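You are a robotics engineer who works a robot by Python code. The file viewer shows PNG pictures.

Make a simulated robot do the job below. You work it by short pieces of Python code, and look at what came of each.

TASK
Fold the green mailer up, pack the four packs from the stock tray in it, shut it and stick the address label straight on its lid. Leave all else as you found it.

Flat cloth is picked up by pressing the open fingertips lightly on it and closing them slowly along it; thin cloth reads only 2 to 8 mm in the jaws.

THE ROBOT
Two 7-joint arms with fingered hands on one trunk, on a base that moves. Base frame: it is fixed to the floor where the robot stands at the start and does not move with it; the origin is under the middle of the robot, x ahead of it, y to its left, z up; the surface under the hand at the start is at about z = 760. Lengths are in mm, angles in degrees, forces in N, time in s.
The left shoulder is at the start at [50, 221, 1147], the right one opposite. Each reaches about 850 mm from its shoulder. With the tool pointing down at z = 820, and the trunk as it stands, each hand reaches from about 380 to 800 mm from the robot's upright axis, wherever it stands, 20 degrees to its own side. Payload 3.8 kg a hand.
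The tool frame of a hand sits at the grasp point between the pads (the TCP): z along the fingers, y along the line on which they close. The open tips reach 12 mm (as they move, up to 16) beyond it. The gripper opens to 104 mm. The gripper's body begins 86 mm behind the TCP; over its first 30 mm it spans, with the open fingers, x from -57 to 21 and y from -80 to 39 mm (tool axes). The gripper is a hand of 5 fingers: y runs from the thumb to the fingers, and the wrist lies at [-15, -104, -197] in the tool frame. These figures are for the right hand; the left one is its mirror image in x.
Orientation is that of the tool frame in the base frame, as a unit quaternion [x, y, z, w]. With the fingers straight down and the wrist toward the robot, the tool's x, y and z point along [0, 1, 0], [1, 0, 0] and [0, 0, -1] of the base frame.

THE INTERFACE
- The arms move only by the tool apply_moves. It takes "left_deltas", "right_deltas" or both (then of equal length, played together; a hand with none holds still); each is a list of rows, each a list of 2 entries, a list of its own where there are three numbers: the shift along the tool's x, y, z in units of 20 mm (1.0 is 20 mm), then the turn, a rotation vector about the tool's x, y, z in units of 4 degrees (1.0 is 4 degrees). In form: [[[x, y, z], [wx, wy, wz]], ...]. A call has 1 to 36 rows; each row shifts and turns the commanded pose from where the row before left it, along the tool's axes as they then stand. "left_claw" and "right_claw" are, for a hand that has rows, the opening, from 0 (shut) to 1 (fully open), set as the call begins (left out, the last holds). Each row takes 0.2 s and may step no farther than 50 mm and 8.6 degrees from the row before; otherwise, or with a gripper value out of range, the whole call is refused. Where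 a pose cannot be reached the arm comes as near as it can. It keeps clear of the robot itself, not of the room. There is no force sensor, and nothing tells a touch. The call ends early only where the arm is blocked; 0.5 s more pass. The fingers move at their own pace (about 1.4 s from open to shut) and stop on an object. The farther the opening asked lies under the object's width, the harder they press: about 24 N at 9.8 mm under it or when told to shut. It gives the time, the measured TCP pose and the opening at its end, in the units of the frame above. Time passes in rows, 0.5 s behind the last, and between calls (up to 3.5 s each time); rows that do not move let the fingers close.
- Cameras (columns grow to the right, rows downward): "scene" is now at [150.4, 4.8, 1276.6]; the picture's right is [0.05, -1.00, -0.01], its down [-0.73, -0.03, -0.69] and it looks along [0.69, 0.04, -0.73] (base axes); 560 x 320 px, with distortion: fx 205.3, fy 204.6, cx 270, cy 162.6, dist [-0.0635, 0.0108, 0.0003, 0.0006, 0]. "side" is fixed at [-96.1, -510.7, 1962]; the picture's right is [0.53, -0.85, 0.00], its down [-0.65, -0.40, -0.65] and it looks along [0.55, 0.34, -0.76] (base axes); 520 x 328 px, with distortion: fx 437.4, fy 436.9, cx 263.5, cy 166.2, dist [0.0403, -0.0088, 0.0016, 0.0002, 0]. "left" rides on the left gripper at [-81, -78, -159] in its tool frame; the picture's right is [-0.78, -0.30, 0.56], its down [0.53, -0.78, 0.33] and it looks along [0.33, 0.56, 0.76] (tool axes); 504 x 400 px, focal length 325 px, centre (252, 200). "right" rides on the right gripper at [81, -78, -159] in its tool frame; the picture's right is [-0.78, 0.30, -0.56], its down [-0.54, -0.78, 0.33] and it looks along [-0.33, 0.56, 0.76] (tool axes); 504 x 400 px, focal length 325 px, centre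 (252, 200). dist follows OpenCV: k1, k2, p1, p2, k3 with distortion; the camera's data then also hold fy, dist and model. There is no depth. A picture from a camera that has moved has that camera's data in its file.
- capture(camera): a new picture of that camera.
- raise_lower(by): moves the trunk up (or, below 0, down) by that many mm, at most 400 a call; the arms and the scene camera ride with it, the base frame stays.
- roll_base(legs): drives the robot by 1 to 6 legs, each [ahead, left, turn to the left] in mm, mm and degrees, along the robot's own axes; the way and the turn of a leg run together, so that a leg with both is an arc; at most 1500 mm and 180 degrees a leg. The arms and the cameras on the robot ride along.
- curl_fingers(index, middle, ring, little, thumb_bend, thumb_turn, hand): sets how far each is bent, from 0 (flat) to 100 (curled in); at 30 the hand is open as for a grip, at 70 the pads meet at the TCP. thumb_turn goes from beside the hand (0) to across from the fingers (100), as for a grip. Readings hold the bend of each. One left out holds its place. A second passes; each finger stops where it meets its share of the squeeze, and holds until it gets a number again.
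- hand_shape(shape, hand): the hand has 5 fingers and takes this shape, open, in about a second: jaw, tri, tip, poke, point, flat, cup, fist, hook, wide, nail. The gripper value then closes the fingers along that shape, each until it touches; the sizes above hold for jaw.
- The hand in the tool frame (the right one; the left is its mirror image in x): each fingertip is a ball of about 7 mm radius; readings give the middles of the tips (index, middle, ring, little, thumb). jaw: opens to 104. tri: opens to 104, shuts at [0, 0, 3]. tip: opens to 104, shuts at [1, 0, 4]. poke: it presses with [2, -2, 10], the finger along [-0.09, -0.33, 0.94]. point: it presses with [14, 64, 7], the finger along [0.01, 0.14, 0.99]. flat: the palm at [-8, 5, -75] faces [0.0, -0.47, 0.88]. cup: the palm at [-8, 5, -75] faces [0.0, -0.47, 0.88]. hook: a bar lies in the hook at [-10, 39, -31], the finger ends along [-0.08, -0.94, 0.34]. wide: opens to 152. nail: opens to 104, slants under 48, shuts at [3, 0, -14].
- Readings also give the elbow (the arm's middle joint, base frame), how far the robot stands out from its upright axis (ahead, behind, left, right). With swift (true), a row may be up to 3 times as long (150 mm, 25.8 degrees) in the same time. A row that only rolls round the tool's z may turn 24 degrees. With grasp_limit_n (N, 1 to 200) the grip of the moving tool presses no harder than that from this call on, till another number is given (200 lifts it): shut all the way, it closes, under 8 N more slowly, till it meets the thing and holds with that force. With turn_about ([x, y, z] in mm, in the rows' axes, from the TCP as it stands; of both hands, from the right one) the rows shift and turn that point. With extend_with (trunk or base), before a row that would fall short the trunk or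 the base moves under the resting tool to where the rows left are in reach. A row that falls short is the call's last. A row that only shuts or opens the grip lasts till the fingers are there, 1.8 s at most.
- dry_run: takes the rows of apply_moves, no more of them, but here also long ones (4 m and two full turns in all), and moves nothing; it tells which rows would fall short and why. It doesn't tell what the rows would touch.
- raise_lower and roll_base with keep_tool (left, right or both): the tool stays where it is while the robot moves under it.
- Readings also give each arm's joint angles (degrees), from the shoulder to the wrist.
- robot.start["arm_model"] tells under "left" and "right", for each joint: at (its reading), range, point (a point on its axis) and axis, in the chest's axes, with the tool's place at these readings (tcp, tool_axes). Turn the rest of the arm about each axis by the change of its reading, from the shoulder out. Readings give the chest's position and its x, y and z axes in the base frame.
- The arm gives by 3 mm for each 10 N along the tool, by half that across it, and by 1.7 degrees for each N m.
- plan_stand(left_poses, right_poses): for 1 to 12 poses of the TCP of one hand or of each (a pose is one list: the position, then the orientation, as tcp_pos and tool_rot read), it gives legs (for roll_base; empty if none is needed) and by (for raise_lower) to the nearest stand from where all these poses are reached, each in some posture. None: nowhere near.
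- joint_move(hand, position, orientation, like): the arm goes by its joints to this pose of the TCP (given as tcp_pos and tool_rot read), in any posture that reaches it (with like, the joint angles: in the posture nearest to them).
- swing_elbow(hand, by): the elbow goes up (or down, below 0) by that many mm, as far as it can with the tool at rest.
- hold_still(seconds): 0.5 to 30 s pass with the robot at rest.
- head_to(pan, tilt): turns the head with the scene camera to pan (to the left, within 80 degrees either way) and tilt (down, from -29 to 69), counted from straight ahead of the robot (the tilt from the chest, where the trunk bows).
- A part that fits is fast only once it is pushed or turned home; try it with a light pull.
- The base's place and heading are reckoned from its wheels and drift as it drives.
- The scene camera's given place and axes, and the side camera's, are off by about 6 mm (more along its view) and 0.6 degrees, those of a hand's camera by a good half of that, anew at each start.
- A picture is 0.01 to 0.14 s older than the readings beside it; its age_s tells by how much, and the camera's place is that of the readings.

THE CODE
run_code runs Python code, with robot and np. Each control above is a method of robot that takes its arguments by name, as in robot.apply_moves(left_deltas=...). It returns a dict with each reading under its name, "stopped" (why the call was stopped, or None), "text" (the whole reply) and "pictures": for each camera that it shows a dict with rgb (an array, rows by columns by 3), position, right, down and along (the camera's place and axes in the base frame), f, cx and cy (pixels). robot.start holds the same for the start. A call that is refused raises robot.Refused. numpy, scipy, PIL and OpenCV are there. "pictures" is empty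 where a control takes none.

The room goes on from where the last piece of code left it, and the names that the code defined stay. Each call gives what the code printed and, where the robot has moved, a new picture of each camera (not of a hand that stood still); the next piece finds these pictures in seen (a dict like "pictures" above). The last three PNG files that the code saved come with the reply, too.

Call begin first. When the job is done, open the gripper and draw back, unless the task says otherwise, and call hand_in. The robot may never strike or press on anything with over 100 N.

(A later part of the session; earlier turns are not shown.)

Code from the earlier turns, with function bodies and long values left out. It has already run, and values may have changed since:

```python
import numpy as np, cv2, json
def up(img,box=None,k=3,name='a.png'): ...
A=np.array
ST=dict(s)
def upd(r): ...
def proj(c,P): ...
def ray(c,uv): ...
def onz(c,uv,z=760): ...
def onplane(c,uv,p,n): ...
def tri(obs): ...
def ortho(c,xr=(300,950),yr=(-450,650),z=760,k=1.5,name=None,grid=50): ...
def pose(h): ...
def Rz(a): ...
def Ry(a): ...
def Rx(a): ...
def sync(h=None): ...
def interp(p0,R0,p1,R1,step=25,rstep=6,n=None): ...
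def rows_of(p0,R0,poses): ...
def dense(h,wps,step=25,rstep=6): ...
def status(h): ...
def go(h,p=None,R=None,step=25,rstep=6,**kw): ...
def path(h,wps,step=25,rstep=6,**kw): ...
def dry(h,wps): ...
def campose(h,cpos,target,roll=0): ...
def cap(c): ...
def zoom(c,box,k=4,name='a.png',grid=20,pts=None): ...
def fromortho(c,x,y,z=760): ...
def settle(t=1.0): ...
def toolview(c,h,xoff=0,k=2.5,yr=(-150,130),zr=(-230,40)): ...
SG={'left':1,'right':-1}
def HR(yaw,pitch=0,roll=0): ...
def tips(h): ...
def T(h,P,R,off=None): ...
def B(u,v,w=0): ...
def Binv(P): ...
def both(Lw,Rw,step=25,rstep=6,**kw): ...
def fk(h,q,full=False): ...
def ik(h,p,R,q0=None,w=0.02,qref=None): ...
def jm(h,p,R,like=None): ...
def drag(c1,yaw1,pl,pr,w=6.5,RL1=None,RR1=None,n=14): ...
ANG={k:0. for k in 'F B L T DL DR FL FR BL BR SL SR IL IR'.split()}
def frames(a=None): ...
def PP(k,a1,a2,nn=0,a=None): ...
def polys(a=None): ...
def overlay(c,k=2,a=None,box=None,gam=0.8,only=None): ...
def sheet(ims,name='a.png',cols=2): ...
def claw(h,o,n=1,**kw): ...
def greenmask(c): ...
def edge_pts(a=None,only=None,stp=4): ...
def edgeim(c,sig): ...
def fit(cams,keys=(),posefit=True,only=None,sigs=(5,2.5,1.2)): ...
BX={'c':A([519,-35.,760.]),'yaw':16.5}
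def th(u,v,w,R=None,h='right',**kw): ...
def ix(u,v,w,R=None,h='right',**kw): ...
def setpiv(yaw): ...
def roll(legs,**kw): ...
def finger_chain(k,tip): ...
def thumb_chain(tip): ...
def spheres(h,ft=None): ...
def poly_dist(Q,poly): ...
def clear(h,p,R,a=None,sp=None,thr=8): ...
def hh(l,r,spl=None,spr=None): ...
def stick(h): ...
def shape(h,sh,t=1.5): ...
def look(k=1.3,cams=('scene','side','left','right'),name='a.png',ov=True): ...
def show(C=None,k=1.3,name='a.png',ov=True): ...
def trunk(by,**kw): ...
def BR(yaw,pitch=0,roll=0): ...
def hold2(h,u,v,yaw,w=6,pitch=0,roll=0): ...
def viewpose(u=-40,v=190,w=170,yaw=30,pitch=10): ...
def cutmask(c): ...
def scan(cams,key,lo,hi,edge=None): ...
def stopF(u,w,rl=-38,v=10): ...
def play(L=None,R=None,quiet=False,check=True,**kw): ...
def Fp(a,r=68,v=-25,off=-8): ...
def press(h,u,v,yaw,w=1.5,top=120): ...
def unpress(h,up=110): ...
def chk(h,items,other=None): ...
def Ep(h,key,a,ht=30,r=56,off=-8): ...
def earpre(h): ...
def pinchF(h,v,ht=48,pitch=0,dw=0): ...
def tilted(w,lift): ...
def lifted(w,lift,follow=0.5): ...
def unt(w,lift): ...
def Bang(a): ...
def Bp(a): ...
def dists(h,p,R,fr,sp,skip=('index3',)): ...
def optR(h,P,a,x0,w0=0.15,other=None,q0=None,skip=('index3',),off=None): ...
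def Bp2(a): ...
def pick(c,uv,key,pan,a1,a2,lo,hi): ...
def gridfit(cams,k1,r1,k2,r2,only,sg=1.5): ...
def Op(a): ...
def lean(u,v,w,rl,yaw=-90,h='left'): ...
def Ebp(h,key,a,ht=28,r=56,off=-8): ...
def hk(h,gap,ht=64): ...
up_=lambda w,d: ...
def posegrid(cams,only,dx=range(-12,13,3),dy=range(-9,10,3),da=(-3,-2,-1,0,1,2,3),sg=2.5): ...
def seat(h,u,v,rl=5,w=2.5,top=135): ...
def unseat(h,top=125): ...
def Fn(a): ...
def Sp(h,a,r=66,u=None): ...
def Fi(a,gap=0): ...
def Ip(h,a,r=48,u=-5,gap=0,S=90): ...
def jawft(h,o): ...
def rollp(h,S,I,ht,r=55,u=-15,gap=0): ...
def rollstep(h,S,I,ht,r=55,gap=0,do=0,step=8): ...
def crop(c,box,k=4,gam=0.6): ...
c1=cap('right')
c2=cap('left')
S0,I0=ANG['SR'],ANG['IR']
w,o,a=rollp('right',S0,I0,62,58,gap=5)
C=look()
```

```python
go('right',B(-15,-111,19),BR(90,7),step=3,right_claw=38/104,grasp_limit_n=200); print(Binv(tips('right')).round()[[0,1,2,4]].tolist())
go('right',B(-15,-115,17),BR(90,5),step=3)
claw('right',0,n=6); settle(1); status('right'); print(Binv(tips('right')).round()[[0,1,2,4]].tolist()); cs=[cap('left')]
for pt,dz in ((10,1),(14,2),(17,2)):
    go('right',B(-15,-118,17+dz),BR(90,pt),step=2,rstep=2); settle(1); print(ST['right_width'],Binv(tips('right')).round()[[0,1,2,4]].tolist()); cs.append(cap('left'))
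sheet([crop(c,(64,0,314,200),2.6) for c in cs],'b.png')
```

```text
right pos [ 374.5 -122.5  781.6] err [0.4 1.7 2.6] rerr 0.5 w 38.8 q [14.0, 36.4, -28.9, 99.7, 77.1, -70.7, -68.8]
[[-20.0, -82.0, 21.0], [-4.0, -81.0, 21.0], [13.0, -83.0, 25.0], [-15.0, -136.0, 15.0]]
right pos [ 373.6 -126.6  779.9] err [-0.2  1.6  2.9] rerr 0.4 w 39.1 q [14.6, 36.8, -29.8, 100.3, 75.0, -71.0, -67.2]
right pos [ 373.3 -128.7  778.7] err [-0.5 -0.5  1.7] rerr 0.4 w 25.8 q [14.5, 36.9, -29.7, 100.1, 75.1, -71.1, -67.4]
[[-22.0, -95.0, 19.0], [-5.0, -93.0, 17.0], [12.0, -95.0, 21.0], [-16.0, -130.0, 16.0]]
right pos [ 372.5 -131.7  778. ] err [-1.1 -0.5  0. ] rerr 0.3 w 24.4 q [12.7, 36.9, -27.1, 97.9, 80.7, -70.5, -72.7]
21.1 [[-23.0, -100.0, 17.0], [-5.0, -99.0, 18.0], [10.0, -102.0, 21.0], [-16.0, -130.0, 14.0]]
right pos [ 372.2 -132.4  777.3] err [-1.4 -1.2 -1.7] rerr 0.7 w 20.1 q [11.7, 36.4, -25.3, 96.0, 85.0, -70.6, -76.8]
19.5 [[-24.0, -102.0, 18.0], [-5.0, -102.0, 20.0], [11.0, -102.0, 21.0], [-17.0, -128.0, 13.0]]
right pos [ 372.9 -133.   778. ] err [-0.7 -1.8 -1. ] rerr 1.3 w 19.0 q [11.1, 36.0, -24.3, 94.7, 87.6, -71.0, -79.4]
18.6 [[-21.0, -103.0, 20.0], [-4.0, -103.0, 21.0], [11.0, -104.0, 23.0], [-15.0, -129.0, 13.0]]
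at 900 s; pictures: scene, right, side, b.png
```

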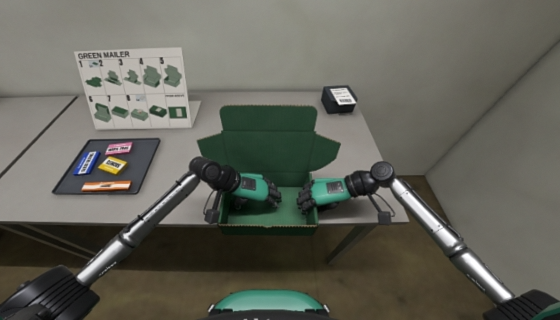

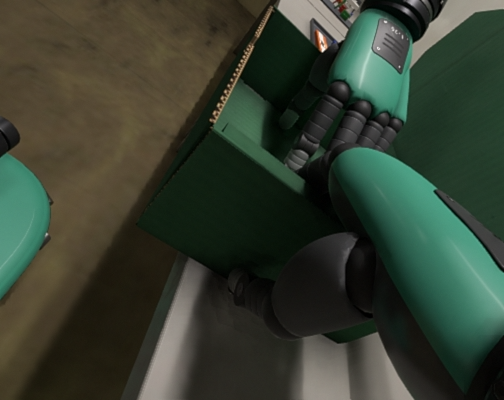

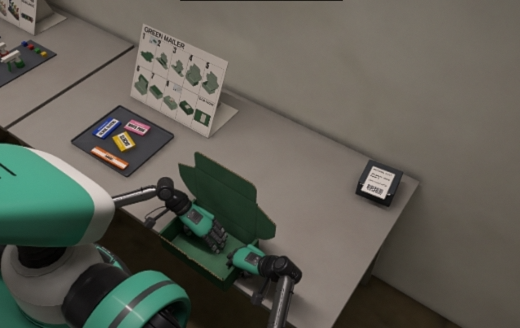

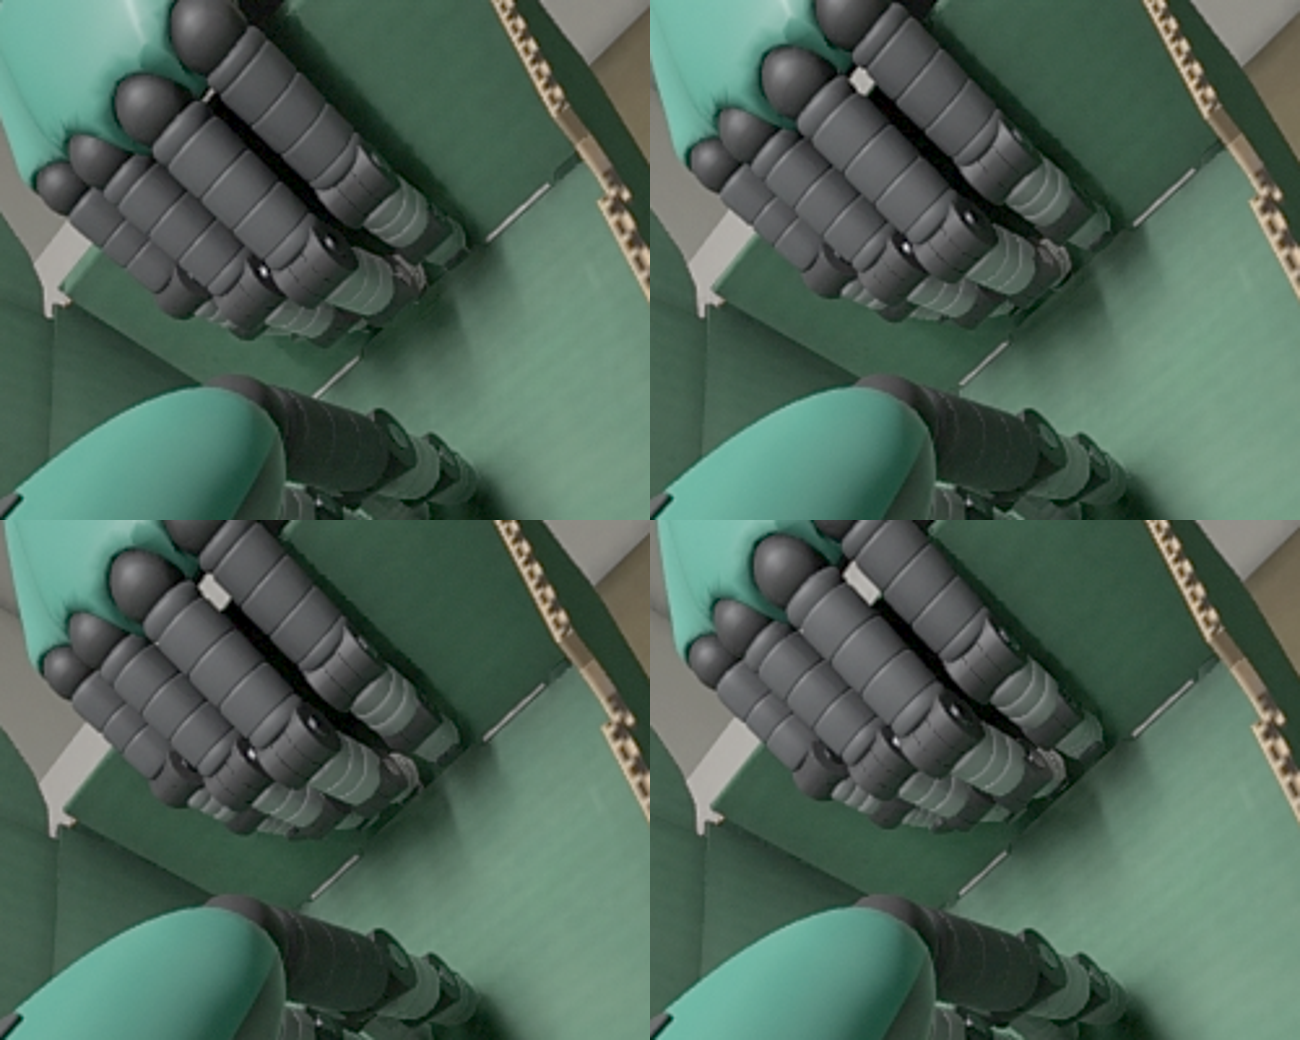

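```python
cs=[]
for pt,dz in ((12,1),(6,0),(13,2),(6,0)):
    go('right',B(-15,-119.5,17+dz),BR(90,pt),step=2,rstep=2,right_claw=0.0); settle(1); print(ST['right_width'],Binv(tips('right')).round()[[0,1,2,4]].tolist()); cs.append(cap('left'))
sheet([crop(c,(64,0,314,200),2.6) for c in cs],'b.png')
```

```text
right pos [ 371.6 -133.2  778.6] err [-1.9 -0.5  0.6] rerr 0.3 w 14.5 q [11.9, 36.9, -25.9, 97.2, 83.2, -70.4, -74.9]
12.3 [[-22.0, -108.0, 18.0], [-5.0, -107.0, 20.0], [10.0, -107.0, 23.0], [-17.0, -130.0, 15.0]]
right pos [ 372.  -133.1  778.6] err [-1.5 -0.4  1.6] rerr 0.1 w 9.4 q [13.9, 37.4, -28.8, 99.8, 76.8, -70.9, -68.6]
7.4 [[-22.0, -109.0, 17.0], [-5.0, -107.0, 17.0], [11.0, -108.0, 21.0], [-15.0, -127.0, 15.0]]
right pos [ 371.9 -132.8  778.8] err [-1.6 -0.1 -0.2] rerr 1.4 w 7.3 q [12.4, 36.8, -26.2, 96.8, 83.7, -70.9, -75.4]
7.2 [[-21.0, -108.0, 18.0], [-7.0, -107.0, 19.0], [11.0, -108.0, 21.0], [-17.0, -127.0, 14.0]]
right pos [ 372.9 -131.6  777.1] err [-0.6  1.1  0.1] rerr 0.3 w 7.3 q [14.2, 37.3, -29.0, 99.4, 77.0, -71.0, -68.8]
7.3 [[-19.0, -107.0, 15.0], [-5.0, -106.0, 16.0], [12.0, -107.0, 18.0], [-16.0, -126.0, 13.0]]
at 912 s; pictures: scene, right, side, b.png
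```

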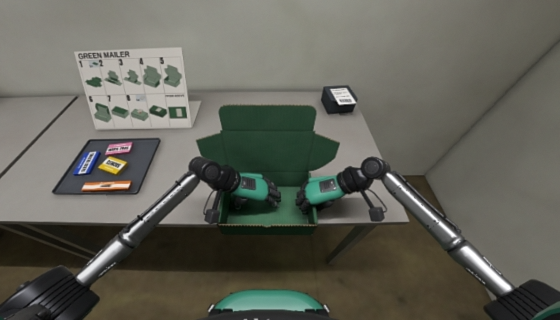

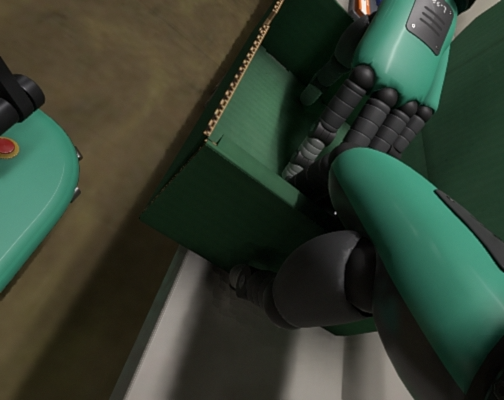

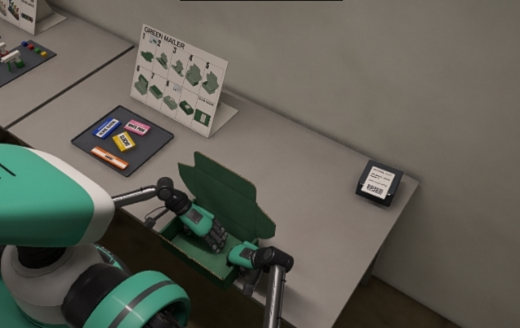

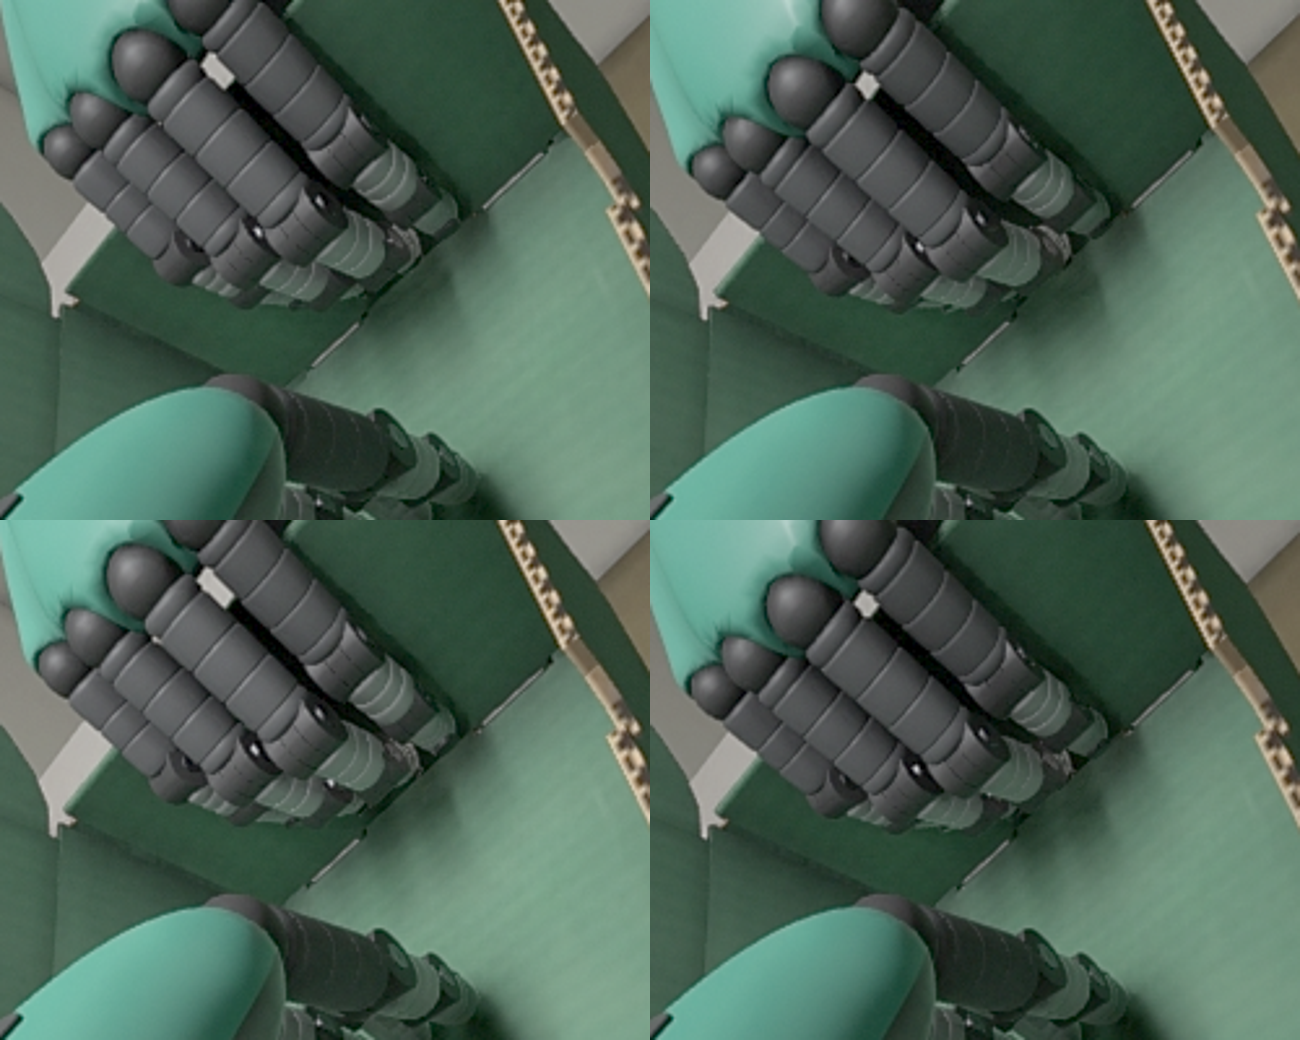

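```python
cs=[]
for pt,dz in ((0,-1),(-5,-2)):
    go('right',B(-15,-118,17+dz),BR(90,pt),step=2,rstep=2); settle(1); print(ST['right_width'],Binv(tips('right')).round()[[0,1,2,4]].tolist()); cs.append(cap('left'))
settle(3)
go('right',B(-15,-118,17),BR(90,-2),step=2,rstep=2,quiet=True)
claw('right',45/104,n=4); settle(1.5); cs.append(cap('left'))
go('right',B(-15,-118,120),BR(90,0),step=12); cs.append(cap('left'))
ANG['SR']=90; ANG['IR']=180
sheet([crop(c,(64,0,314,200),2.6) for c in cs],'b.png')
```

```text
right pos [ 375.3 -131.1  778.1] err [1.7 0.1 2.1] rerr 0.4 w 7.3 q [16.5, 37.3, -32.2, 101.5, 70.4, -72.5, -63.0]
7.4 [[-20.0, -107.0, 16.0], [-2.0, -106.0, 16.0], [14.0, -106.0, 21.0], [-14.0, -126.0, 15.0]]
right pos [ 375.8 -130.7  778. ] err [2.2 0.5 3. ] rerr 0.6 w 7.4 q [18.6, 36.7, -34.8, 102.6, 65.3, -74.5, -58.4]
7.4 [[-20.0, -109.0, 15.0], [-3.0, -107.0, 16.0], [13.0, -108.0, 20.0], [-14.0, -127.0, 16.0]]
right pos [ 373.8 -129.2  880.3] err [0.2 2.  0.3] rerr 0.5 w 45.2 q [21.8, 40.9, -28.1, 113.6, 75.0, -81.8, -51.2]
at 928 s; pictures: scene, right, side, b.png
```

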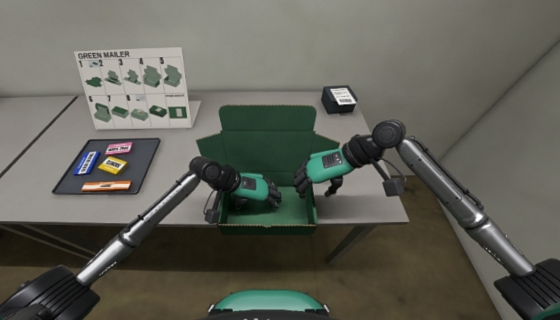

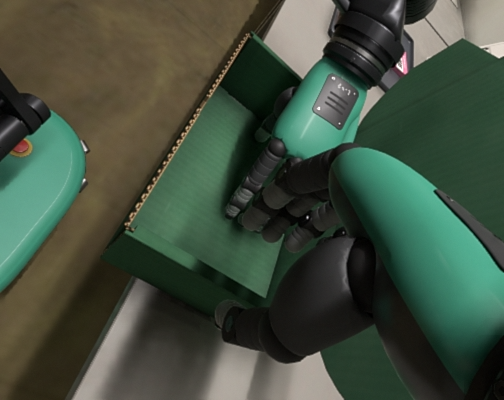

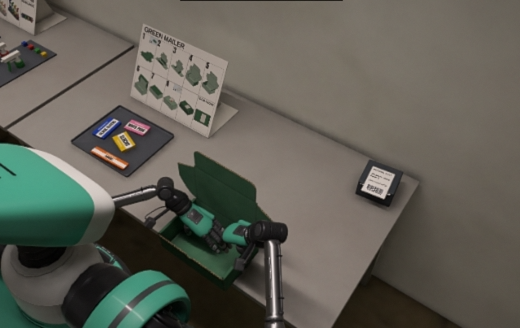

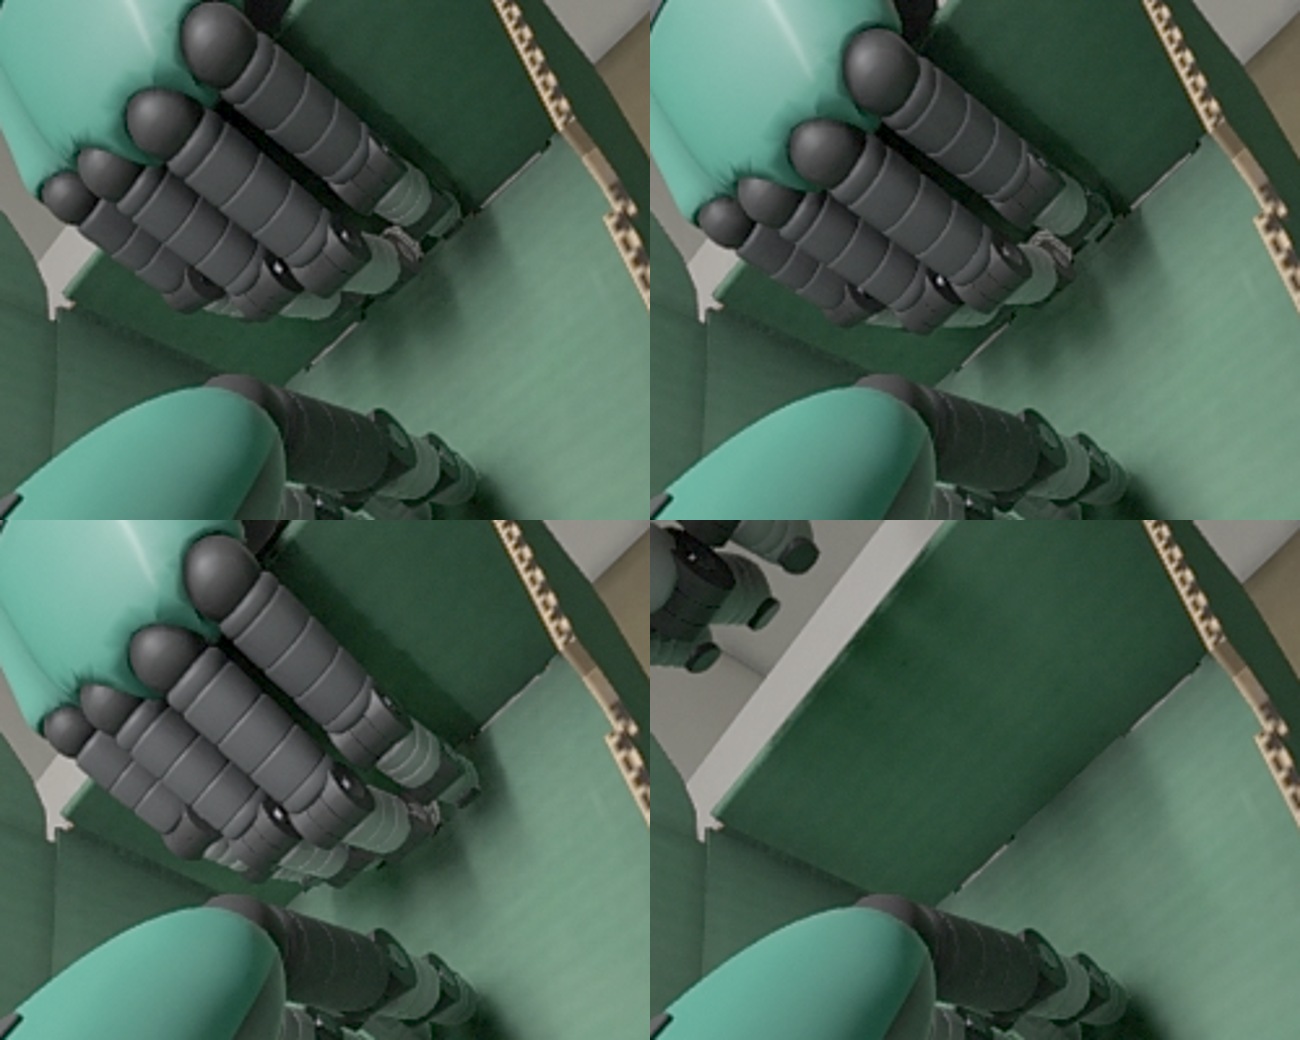

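```python
unseat('left')
both([(B(-25,150,150),BR(-80,5))],[(B(-25,-150,150),BR(80,5))],quiet=True,left_claw=45/104)
settle(1)
C=look()
for k in ('FL','FR','BL','BR'): ANG[k]=90
fit([C['left'],C['right']],keys=['B','L','F','T','DL','DR'],sigs=(2.5,1.2),only=['floor','F','B','L','T','DL','DR','SL','SR','PL','PR'])
show()
```

```text
fit [398.6 -10.5 760. ] -4.22 {'B': 89.5, 'L': -3.7, 'F': 89.6, 'T': 0.7, 'DL': 1.2, 'DR': 4.3}
at 936 s; pictures: scene, right, left, side, a.png
```

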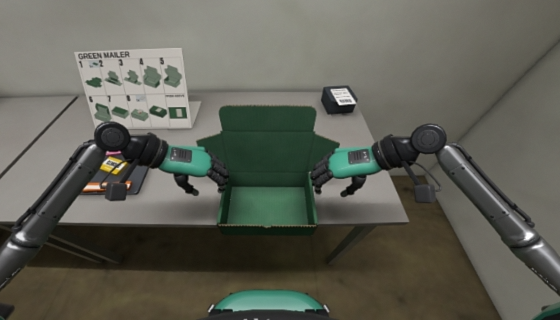

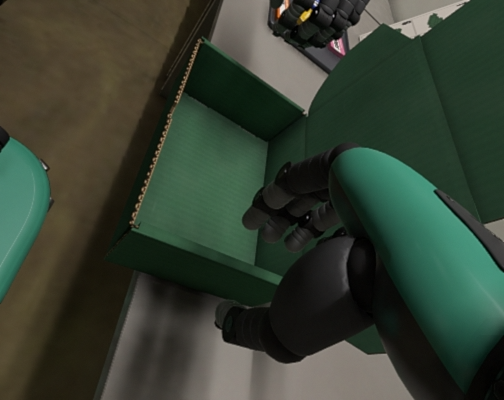

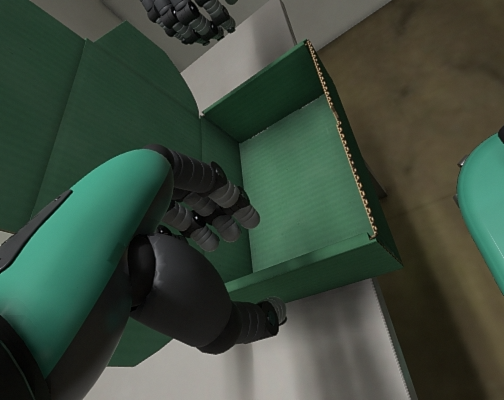

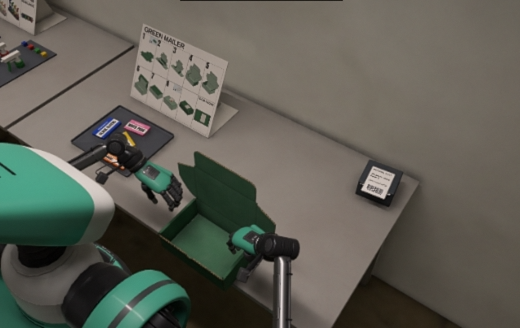

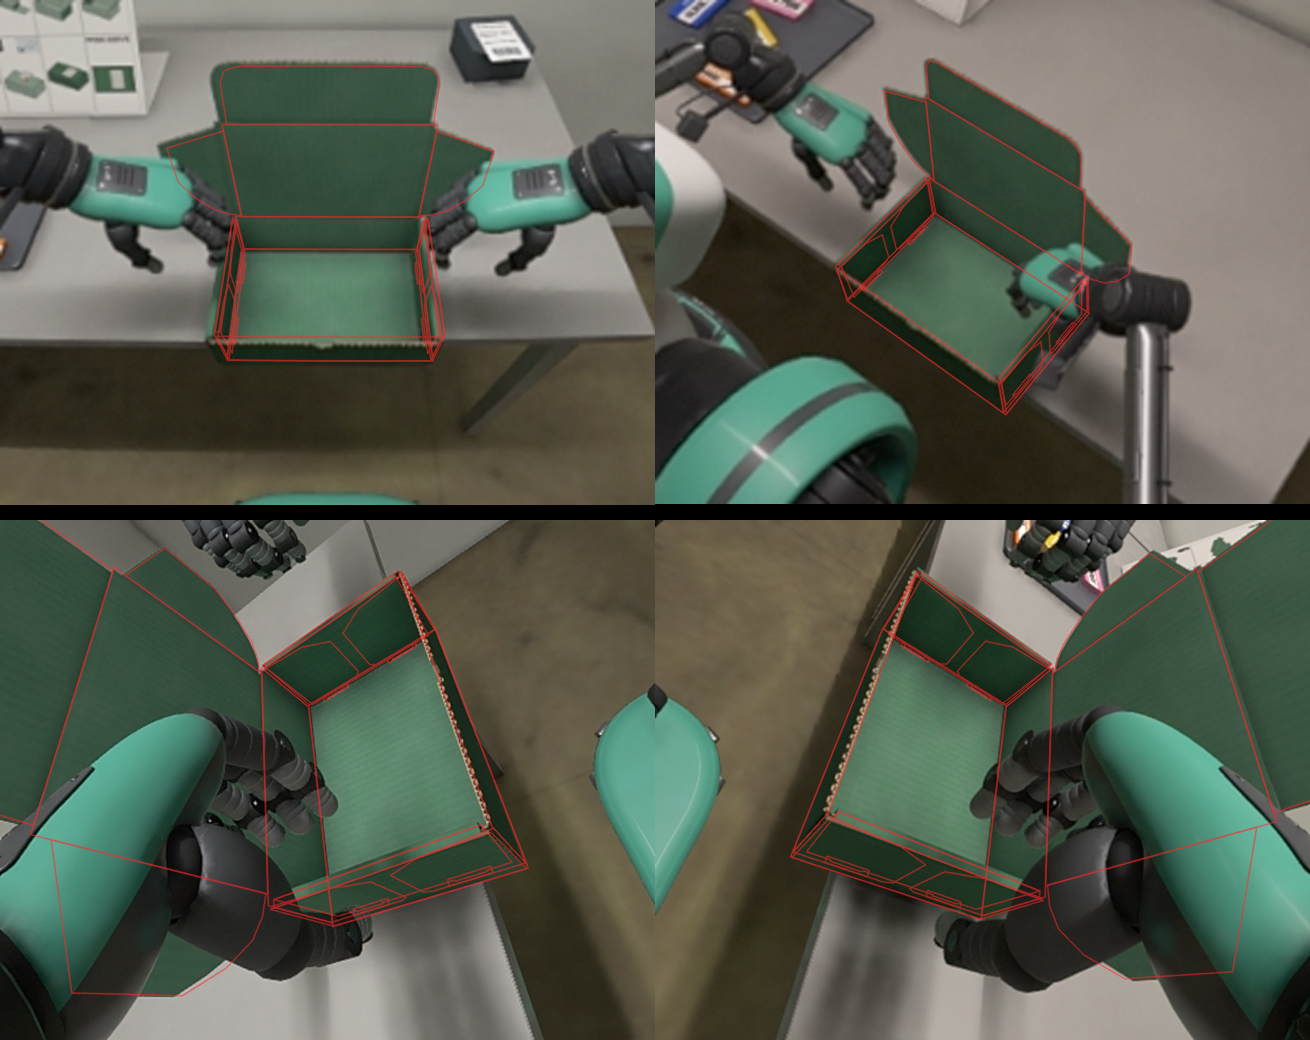

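```python
def wallp(h,w,u=0): return (B(u,SG[h]*123.5,w),BR(-SG[h]*90,0))
both([wallp('left',120,-5),wallp('left',52)],[wallp('right',120,-5),wallp('right',52)],step=15,quiet=True)
both([None],[None],quiet=True,left_claw=0.0,right_claw=0.0,grasp_limit_n=10); settle(2); status('left'); status('right')
assert ST['left_width']<14 and ST['right_width']<14
c0=BX['c'].copy(); y0=BX['yaw']; c1=A([462,10,760.]); y1=-2.0
Ls=[];Rs=[]
for t,dz in ((0,5),(0.25,5),(0.5,5),(0.75,5),(1,5),(1,0)):
    BX['c']=c0+(c1-c0)*t; BX['yaw']=y0+(y1-y0)*t; Ls.append(wallp('left',52+dz)); Rs.append(wallp('right',52+dz))
both(Ls,Rs,step=6)
both([None],[None],quiet=True,left_claw=45/104,right_claw=45/104,grasp_limit_n=200); settle(1.5)
both([wallp('left',120,-5),(B(-25,150,150),BR(-80,5))],[wallp('right',120,-5),(B(-25,-150,150),BR(80,5))],step=15,quiet=True)
settle(1); C=look()
BOXP=['floor','F','B','L','T','DL','DR','SL','SR','PL','PR']
fit([C['left'],C['right']],keys=['B','L','F'],sigs=(2.5,1.2),only=BOXP); show()
```

```text
left pos [409.7 112.6 815.2] err [ 2.  -0.   3.2] rerr 0.2 w 4.4 q [19.1, 36.2, -28.7, 102.8, 71.0, -78.3, -60.6]
right pos [ 391.3 -132.7  812.7] err [1.8 1.  0.7] rerr 0.4 w 5.2 q [20.8, 37.7, -32.1, 102.8, 72.0, -75.8, -59.4]
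left pos [467.6 131.8 814.1] err [ 1.3 -1.6  2.1] rerr 0.5 w 4.8 q [27.8, 32.8, -28.7, 89.1, 72.8, -80.3, -66.0]
right pos [ 458.7 -110.3  813.4] err [1.  3.1 1.4] rerr 0.4 w 5.3 q [33.8, 27.5, -36.1, 84.9, 71.7, -79.0, -65.3]
fit [461.9   7.8 760. ] -1.98 {'B': 88.4, 'L': -3.0, 'F': 89.6}
at 952 s; pictures: scene, right, left, side, a.png
```

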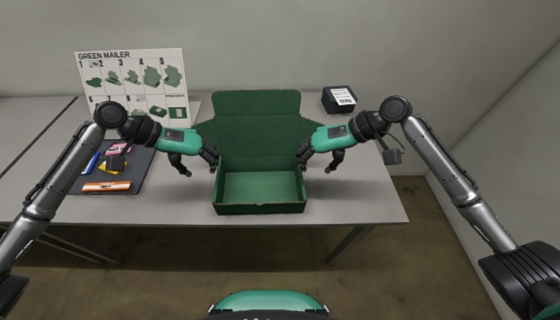

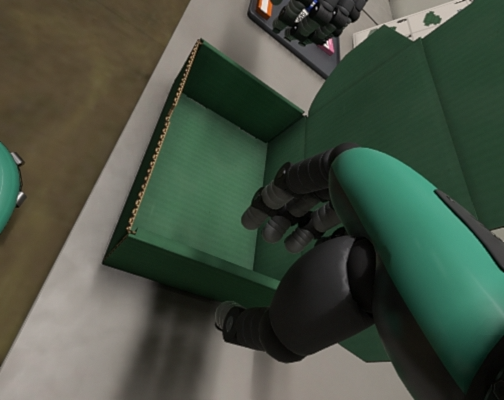

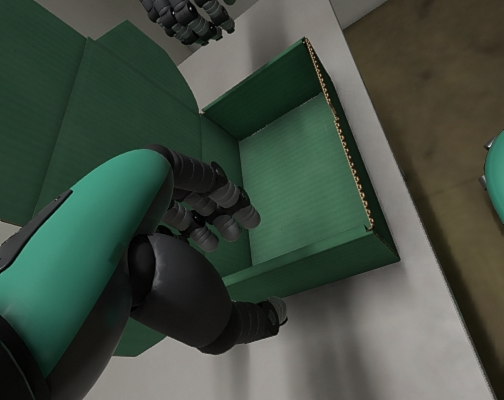

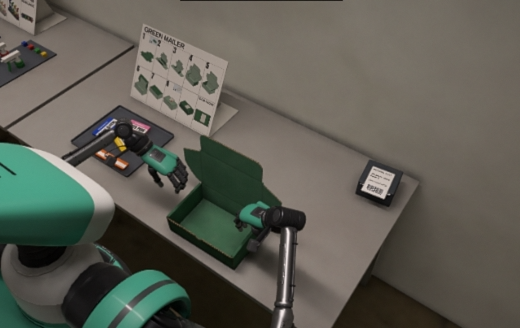

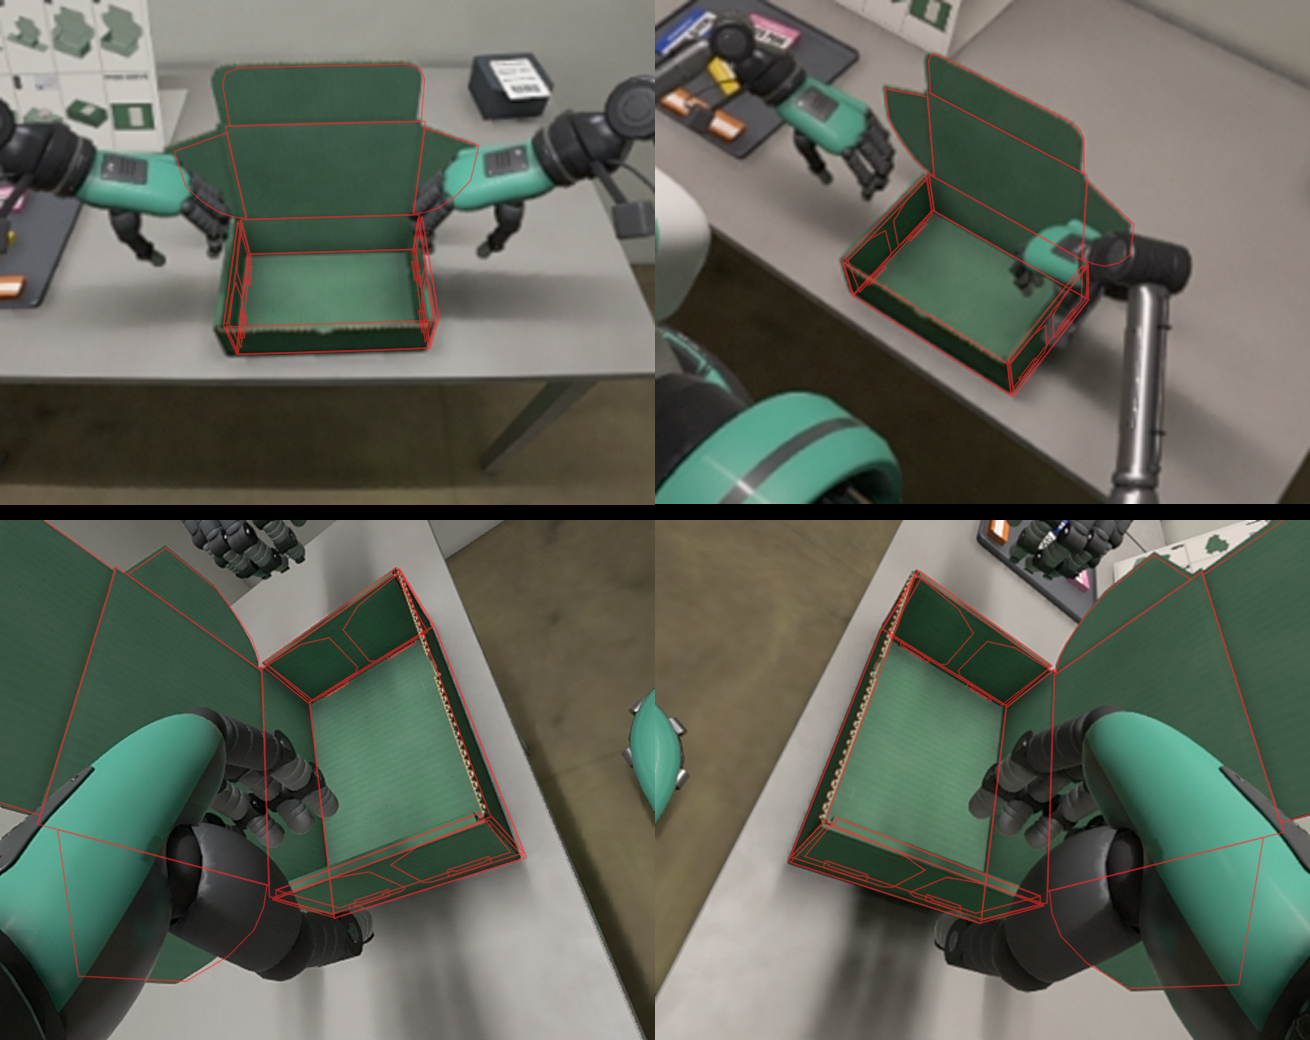

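```python
claw('right',1.0,n=4); settle(1)
stick('left')
def Dp(h,a,gap=0,L=None,s=80,r=54,hd=None):
    sd=SG[h]; k='DL' if sd>0 else 'DR'
    an={k:a,'L':ANG['L'] if L is None else L}
    return T(h,PP(k,s,r,-8-gap,an),BR(-sd*(np.interp(a,[0,50,110],[105,90,70]) if hd is None else hd),np.interp(a,[0,90],[10,20]))),an
sr=lean(8,10,9,-5,90,'right'); print(clear('right',*sr,thr=20), ik('right',*sr))
for L in (0,3,6): print(L,clear('right',*sr,{'L':L},thr=10))
it=[(str(a),)+Dp('left',a,gap=g,L=L) for a,g,L in ((0,15,-3),(0,0,-3),(15,0,2),(40,0,2),(65,0,2),(90,0,0),(110,0,-2))]
chk('left',it,other=sr)
```

```text
left [[-11.7, 95.5, -25.5], [9.9, -6.7, -57.8], [24.7, -9.8, -62.5], [37.1, -9.0, -66.6], [-19.0, 31.0, -26.1]]
{'floor': ('index3', -1.2), 'B': ('little3', 18.9), 'table': ('index3', 0.8)} (array([ 34.60741006,  12.55122988, -44.74758269,  76.70859646,
        57.79904361, -65.48238266, -58.42641757]), np.float64(0.007621890669295932))
0 {'floor': ('index3', -1.2), 'table': ('index3', 0.8)}
3 {'floor': ('index3', -1.2), 'table': ('index3', 0.8)}
6 {'floor': ('index3', -1.2), 'table': ('index3', 0.8)}
0 {} (130, 'index3', 'little1')  [  73   20  -30   11   77  -96 -118] IK 22
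0 {'DL': ('index3', -0.0)} (125, 'index3', 'little1')  [  73   21  -33   11   80  -98 -118] IK 13
15 {'DL': ('index3', -0.0)} (120, 'index3', 'little1')  [  62   27  -29   29   85 -100 -107] 
40 {'DL': ('index3', -0.0)} (112, 'index3', 'little1')  [ 44  35 -21  57  92 -95 -92] 
65 {'DL': ('index3', -0.0)} (102, 'index3', 'little1')  [ 29  39 -14  74  95 -86 -82] 
90 {'DL': ('index3', -0.0)} (90, 'index3', 'palm')  [ 18  39  -9  87  94 -76 -74] 
110 {'DL': ('index3', 0.0)} (76, 'index3', 'palm') {'floor': ('index3', -1.2), 'table': ('index3', 0.8)} [ 12  39  -7  95  90 -69 -66]
at 964 s; pictures: scene, right, left, side
```

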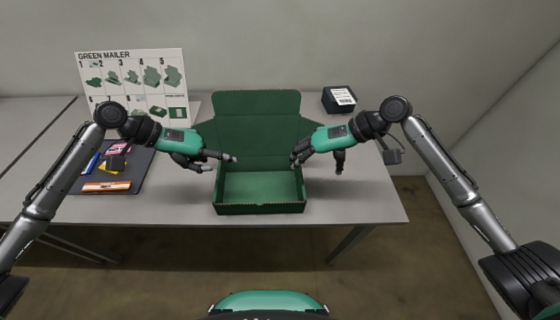

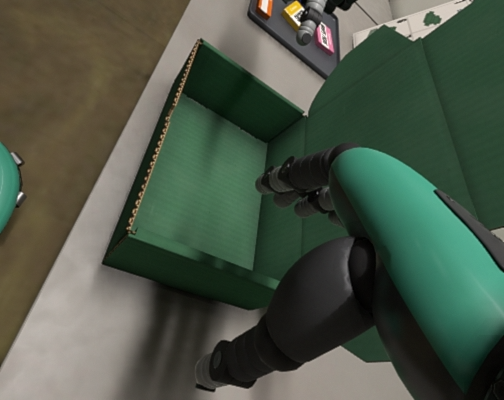

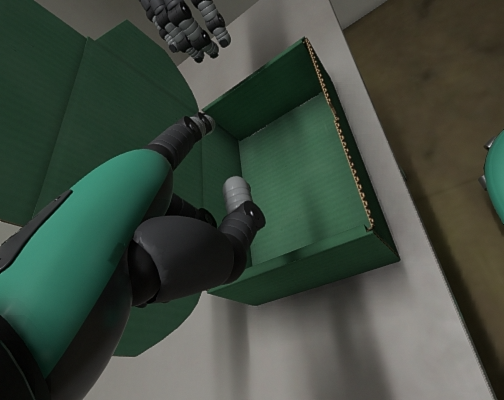

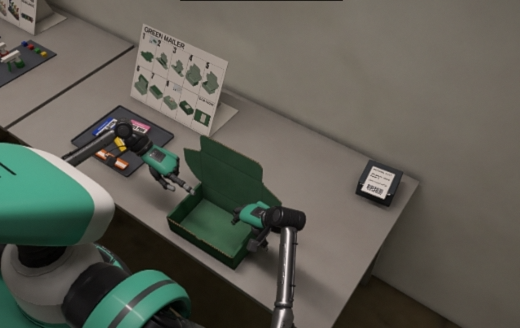

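```python
for u,rl in ((8,-5),(15,-5),(20,-5),(15,0),(15,5)):
    sr=lean(u,10,9,rl,90,'right'); print(u,rl,Binv(sr[0]+sr[1].apply([-15,-104,-197])).round(),[{k:v for k,v in clear('right',*sr,{'L':L},thr=40).items() if k in('L','B')} for L in (-3,5)])
```

```text
8 -5 [  3. -97. 208.] [{'B': ('little3', 18.9), 'L': ('palm', 20.6)}, {'B': ('little3', 18.9), 'L': ('palm', 17.9)}]
15 -5 [ 10. -97. 208.] [{'B': ('little3', 11.9), 'L': ('palm', 13.6)}, {'B': ('little3', 11.9), 'L': ('palm', 10.9)}]
20 -5 [ 15. -97. 208.] [{'B': ('little3', 6.9), 'L': ('palm', 8.6)}, {'B': ('little3', 6.9), 'L': ('palm', 5.9)}]
15 0 [ 28. -97. 207.] [{'B': ('little1', 9.3), 'L': ('palm', 5.6)}, {'B': ('little1', 9.3), 'L': ('wrist', -1.7)}]
15 5 [ 45. -97. 205.] [{'B': ('palm', 1.7), 'L': ('palm', -2.0)}, {'B': ('palm', 1.7), 'L': ('wrist', -18.8)}]
at 964 s; pictures: none, as the robot has not moved
```

```python
go('left',*T('left',B(0,215,175),BR(-85,10)),quiet=True)
roll([[80,0,0]],keep_tool='both')
C=look(); fit([C['left'],C['right']],keys=['B','L'],sigs=(2.5,1.2),only=BOXP)
f=lambda u,w: lean(u,10,w,0,90,'right')
path('right',[f(0,135),f(0,40),f(16,20)],quiet=True); go('right',*f(16,2.5),step=3); print(Binv(tips('right')).round(1)[[0,1,4]].tolist())
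w,an=Dp('left',0,gap=15)
path('left',[(w[0]+Rz(BX['yaw']).apply([0,45,0]),w[1]),w],step=15)
C=look()
```

```text
None [82.3, 8.0, -4.1] [432.0, 372.0, 522.0, 502.0]
fit [459.8   9.9 760. ] -2.07 {'B': 88.6, 'L': -4.3}
right pos [478.8  20.1 772.4] err [-0.4  1.   7.8] rerr 1.0 w 94.7 q [28.4, 18.7, -48.4, 90.3, 58.1, -66.2, -48.6]
[[15.5, 69.7, 10.1], [32.1, 68.3, 10.6], [15.0, -49.4, 10.2]]
left pos [616.8 256.4 874. ] err [ 0.1 -0.6 -0.9] rerr 0.1 w 51.1 q [51.1, 32.1, -23.8, 48.7, 84.4, -103.8, -102.0]
at 981 s; pictures: scene, right, left, side, a.png
```

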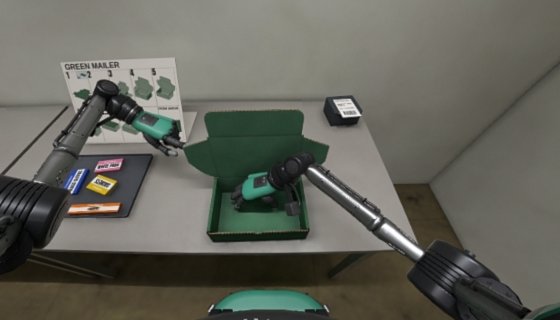

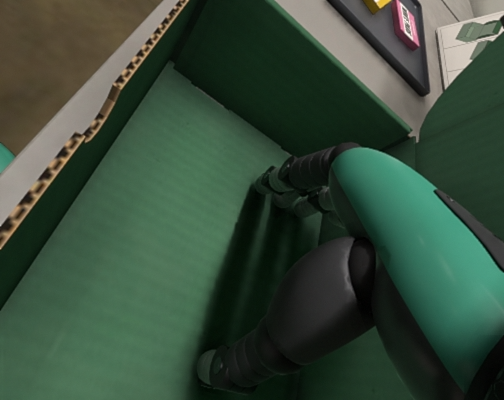

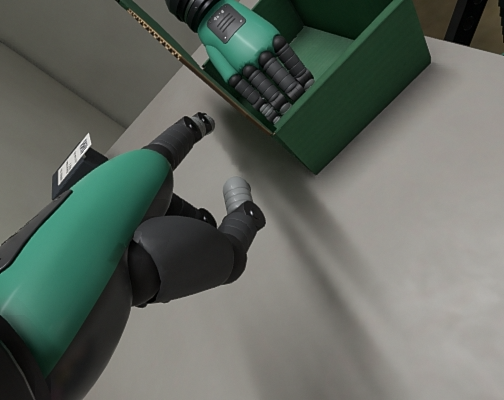

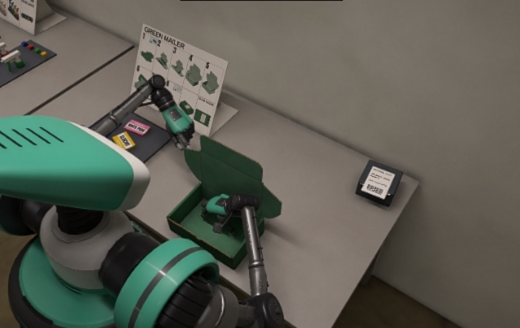

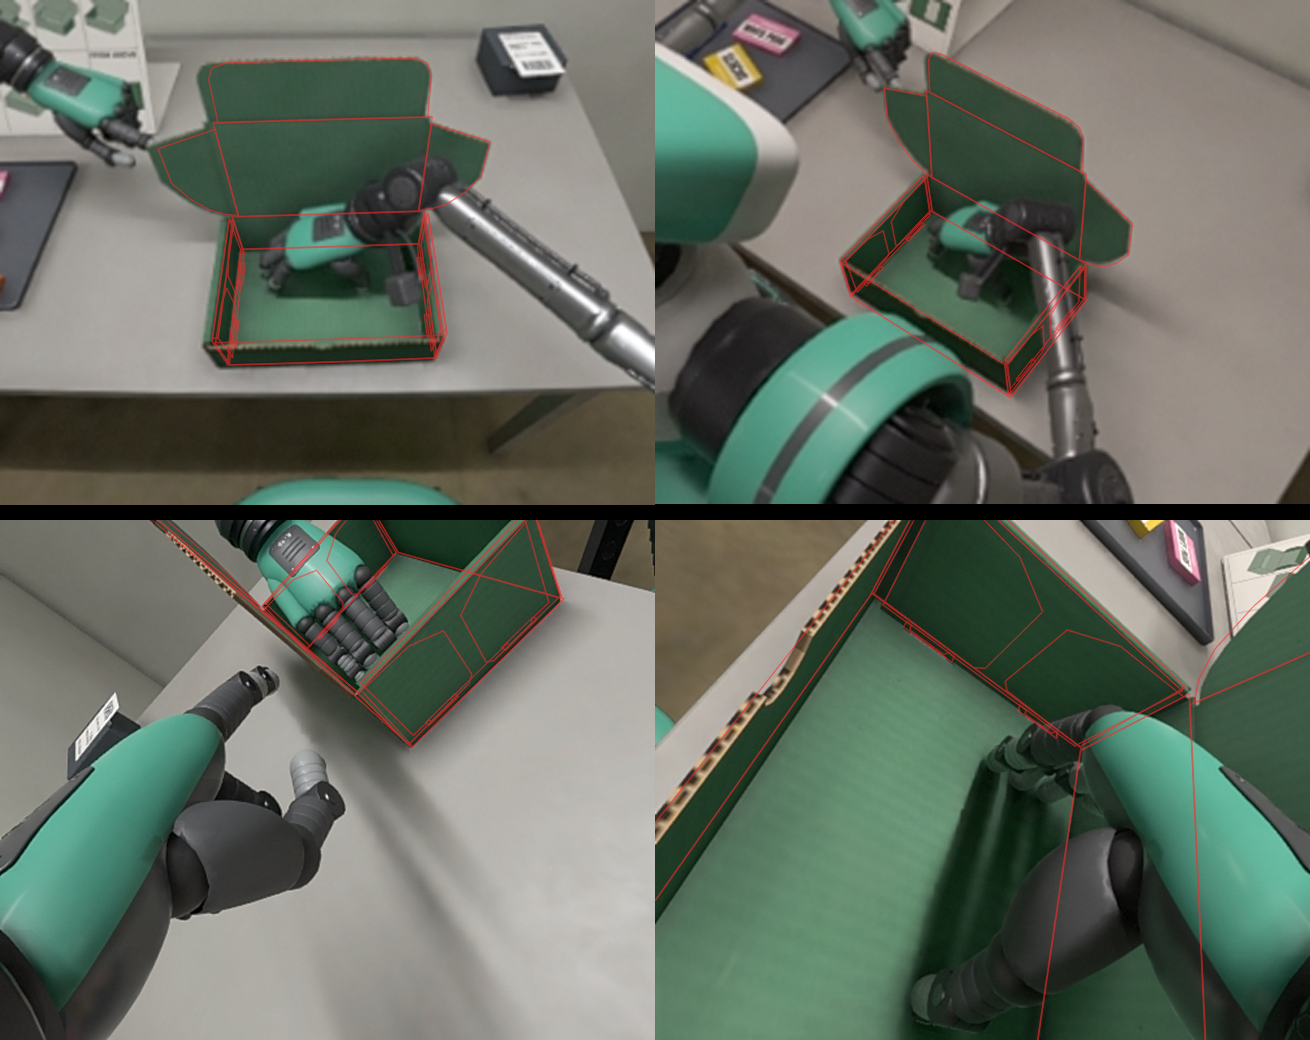

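```python
path('left',[Dp('left',a,L=L)[0] for a,L in ((0,-4),(8,0),(18,2),(30,3),(40,3),(50,3))],step=8)
ANG['DL']=48; ANG['L']=3
C=look()
gridfit([C['left'],C['side'],C['right']],'L',range(-6,16,1),'DL',range(20,70,2),only=['L','T','DL','DR']); show()
```

```text
left pos [524.7 250.3 868.2] err [0.5 1.5 0.1] rerr 0.6 w 57.9 q [15.8, 44.0, -6.5, 87.6, 96.7, -89.1, -82.0]
[(np.float32(1.482), 8, 40), (np.float32(1.474), 8, 42), (np.float32(1.466), 8, 38)]
at 987 s; pictures: scene, left, side, a.png
```

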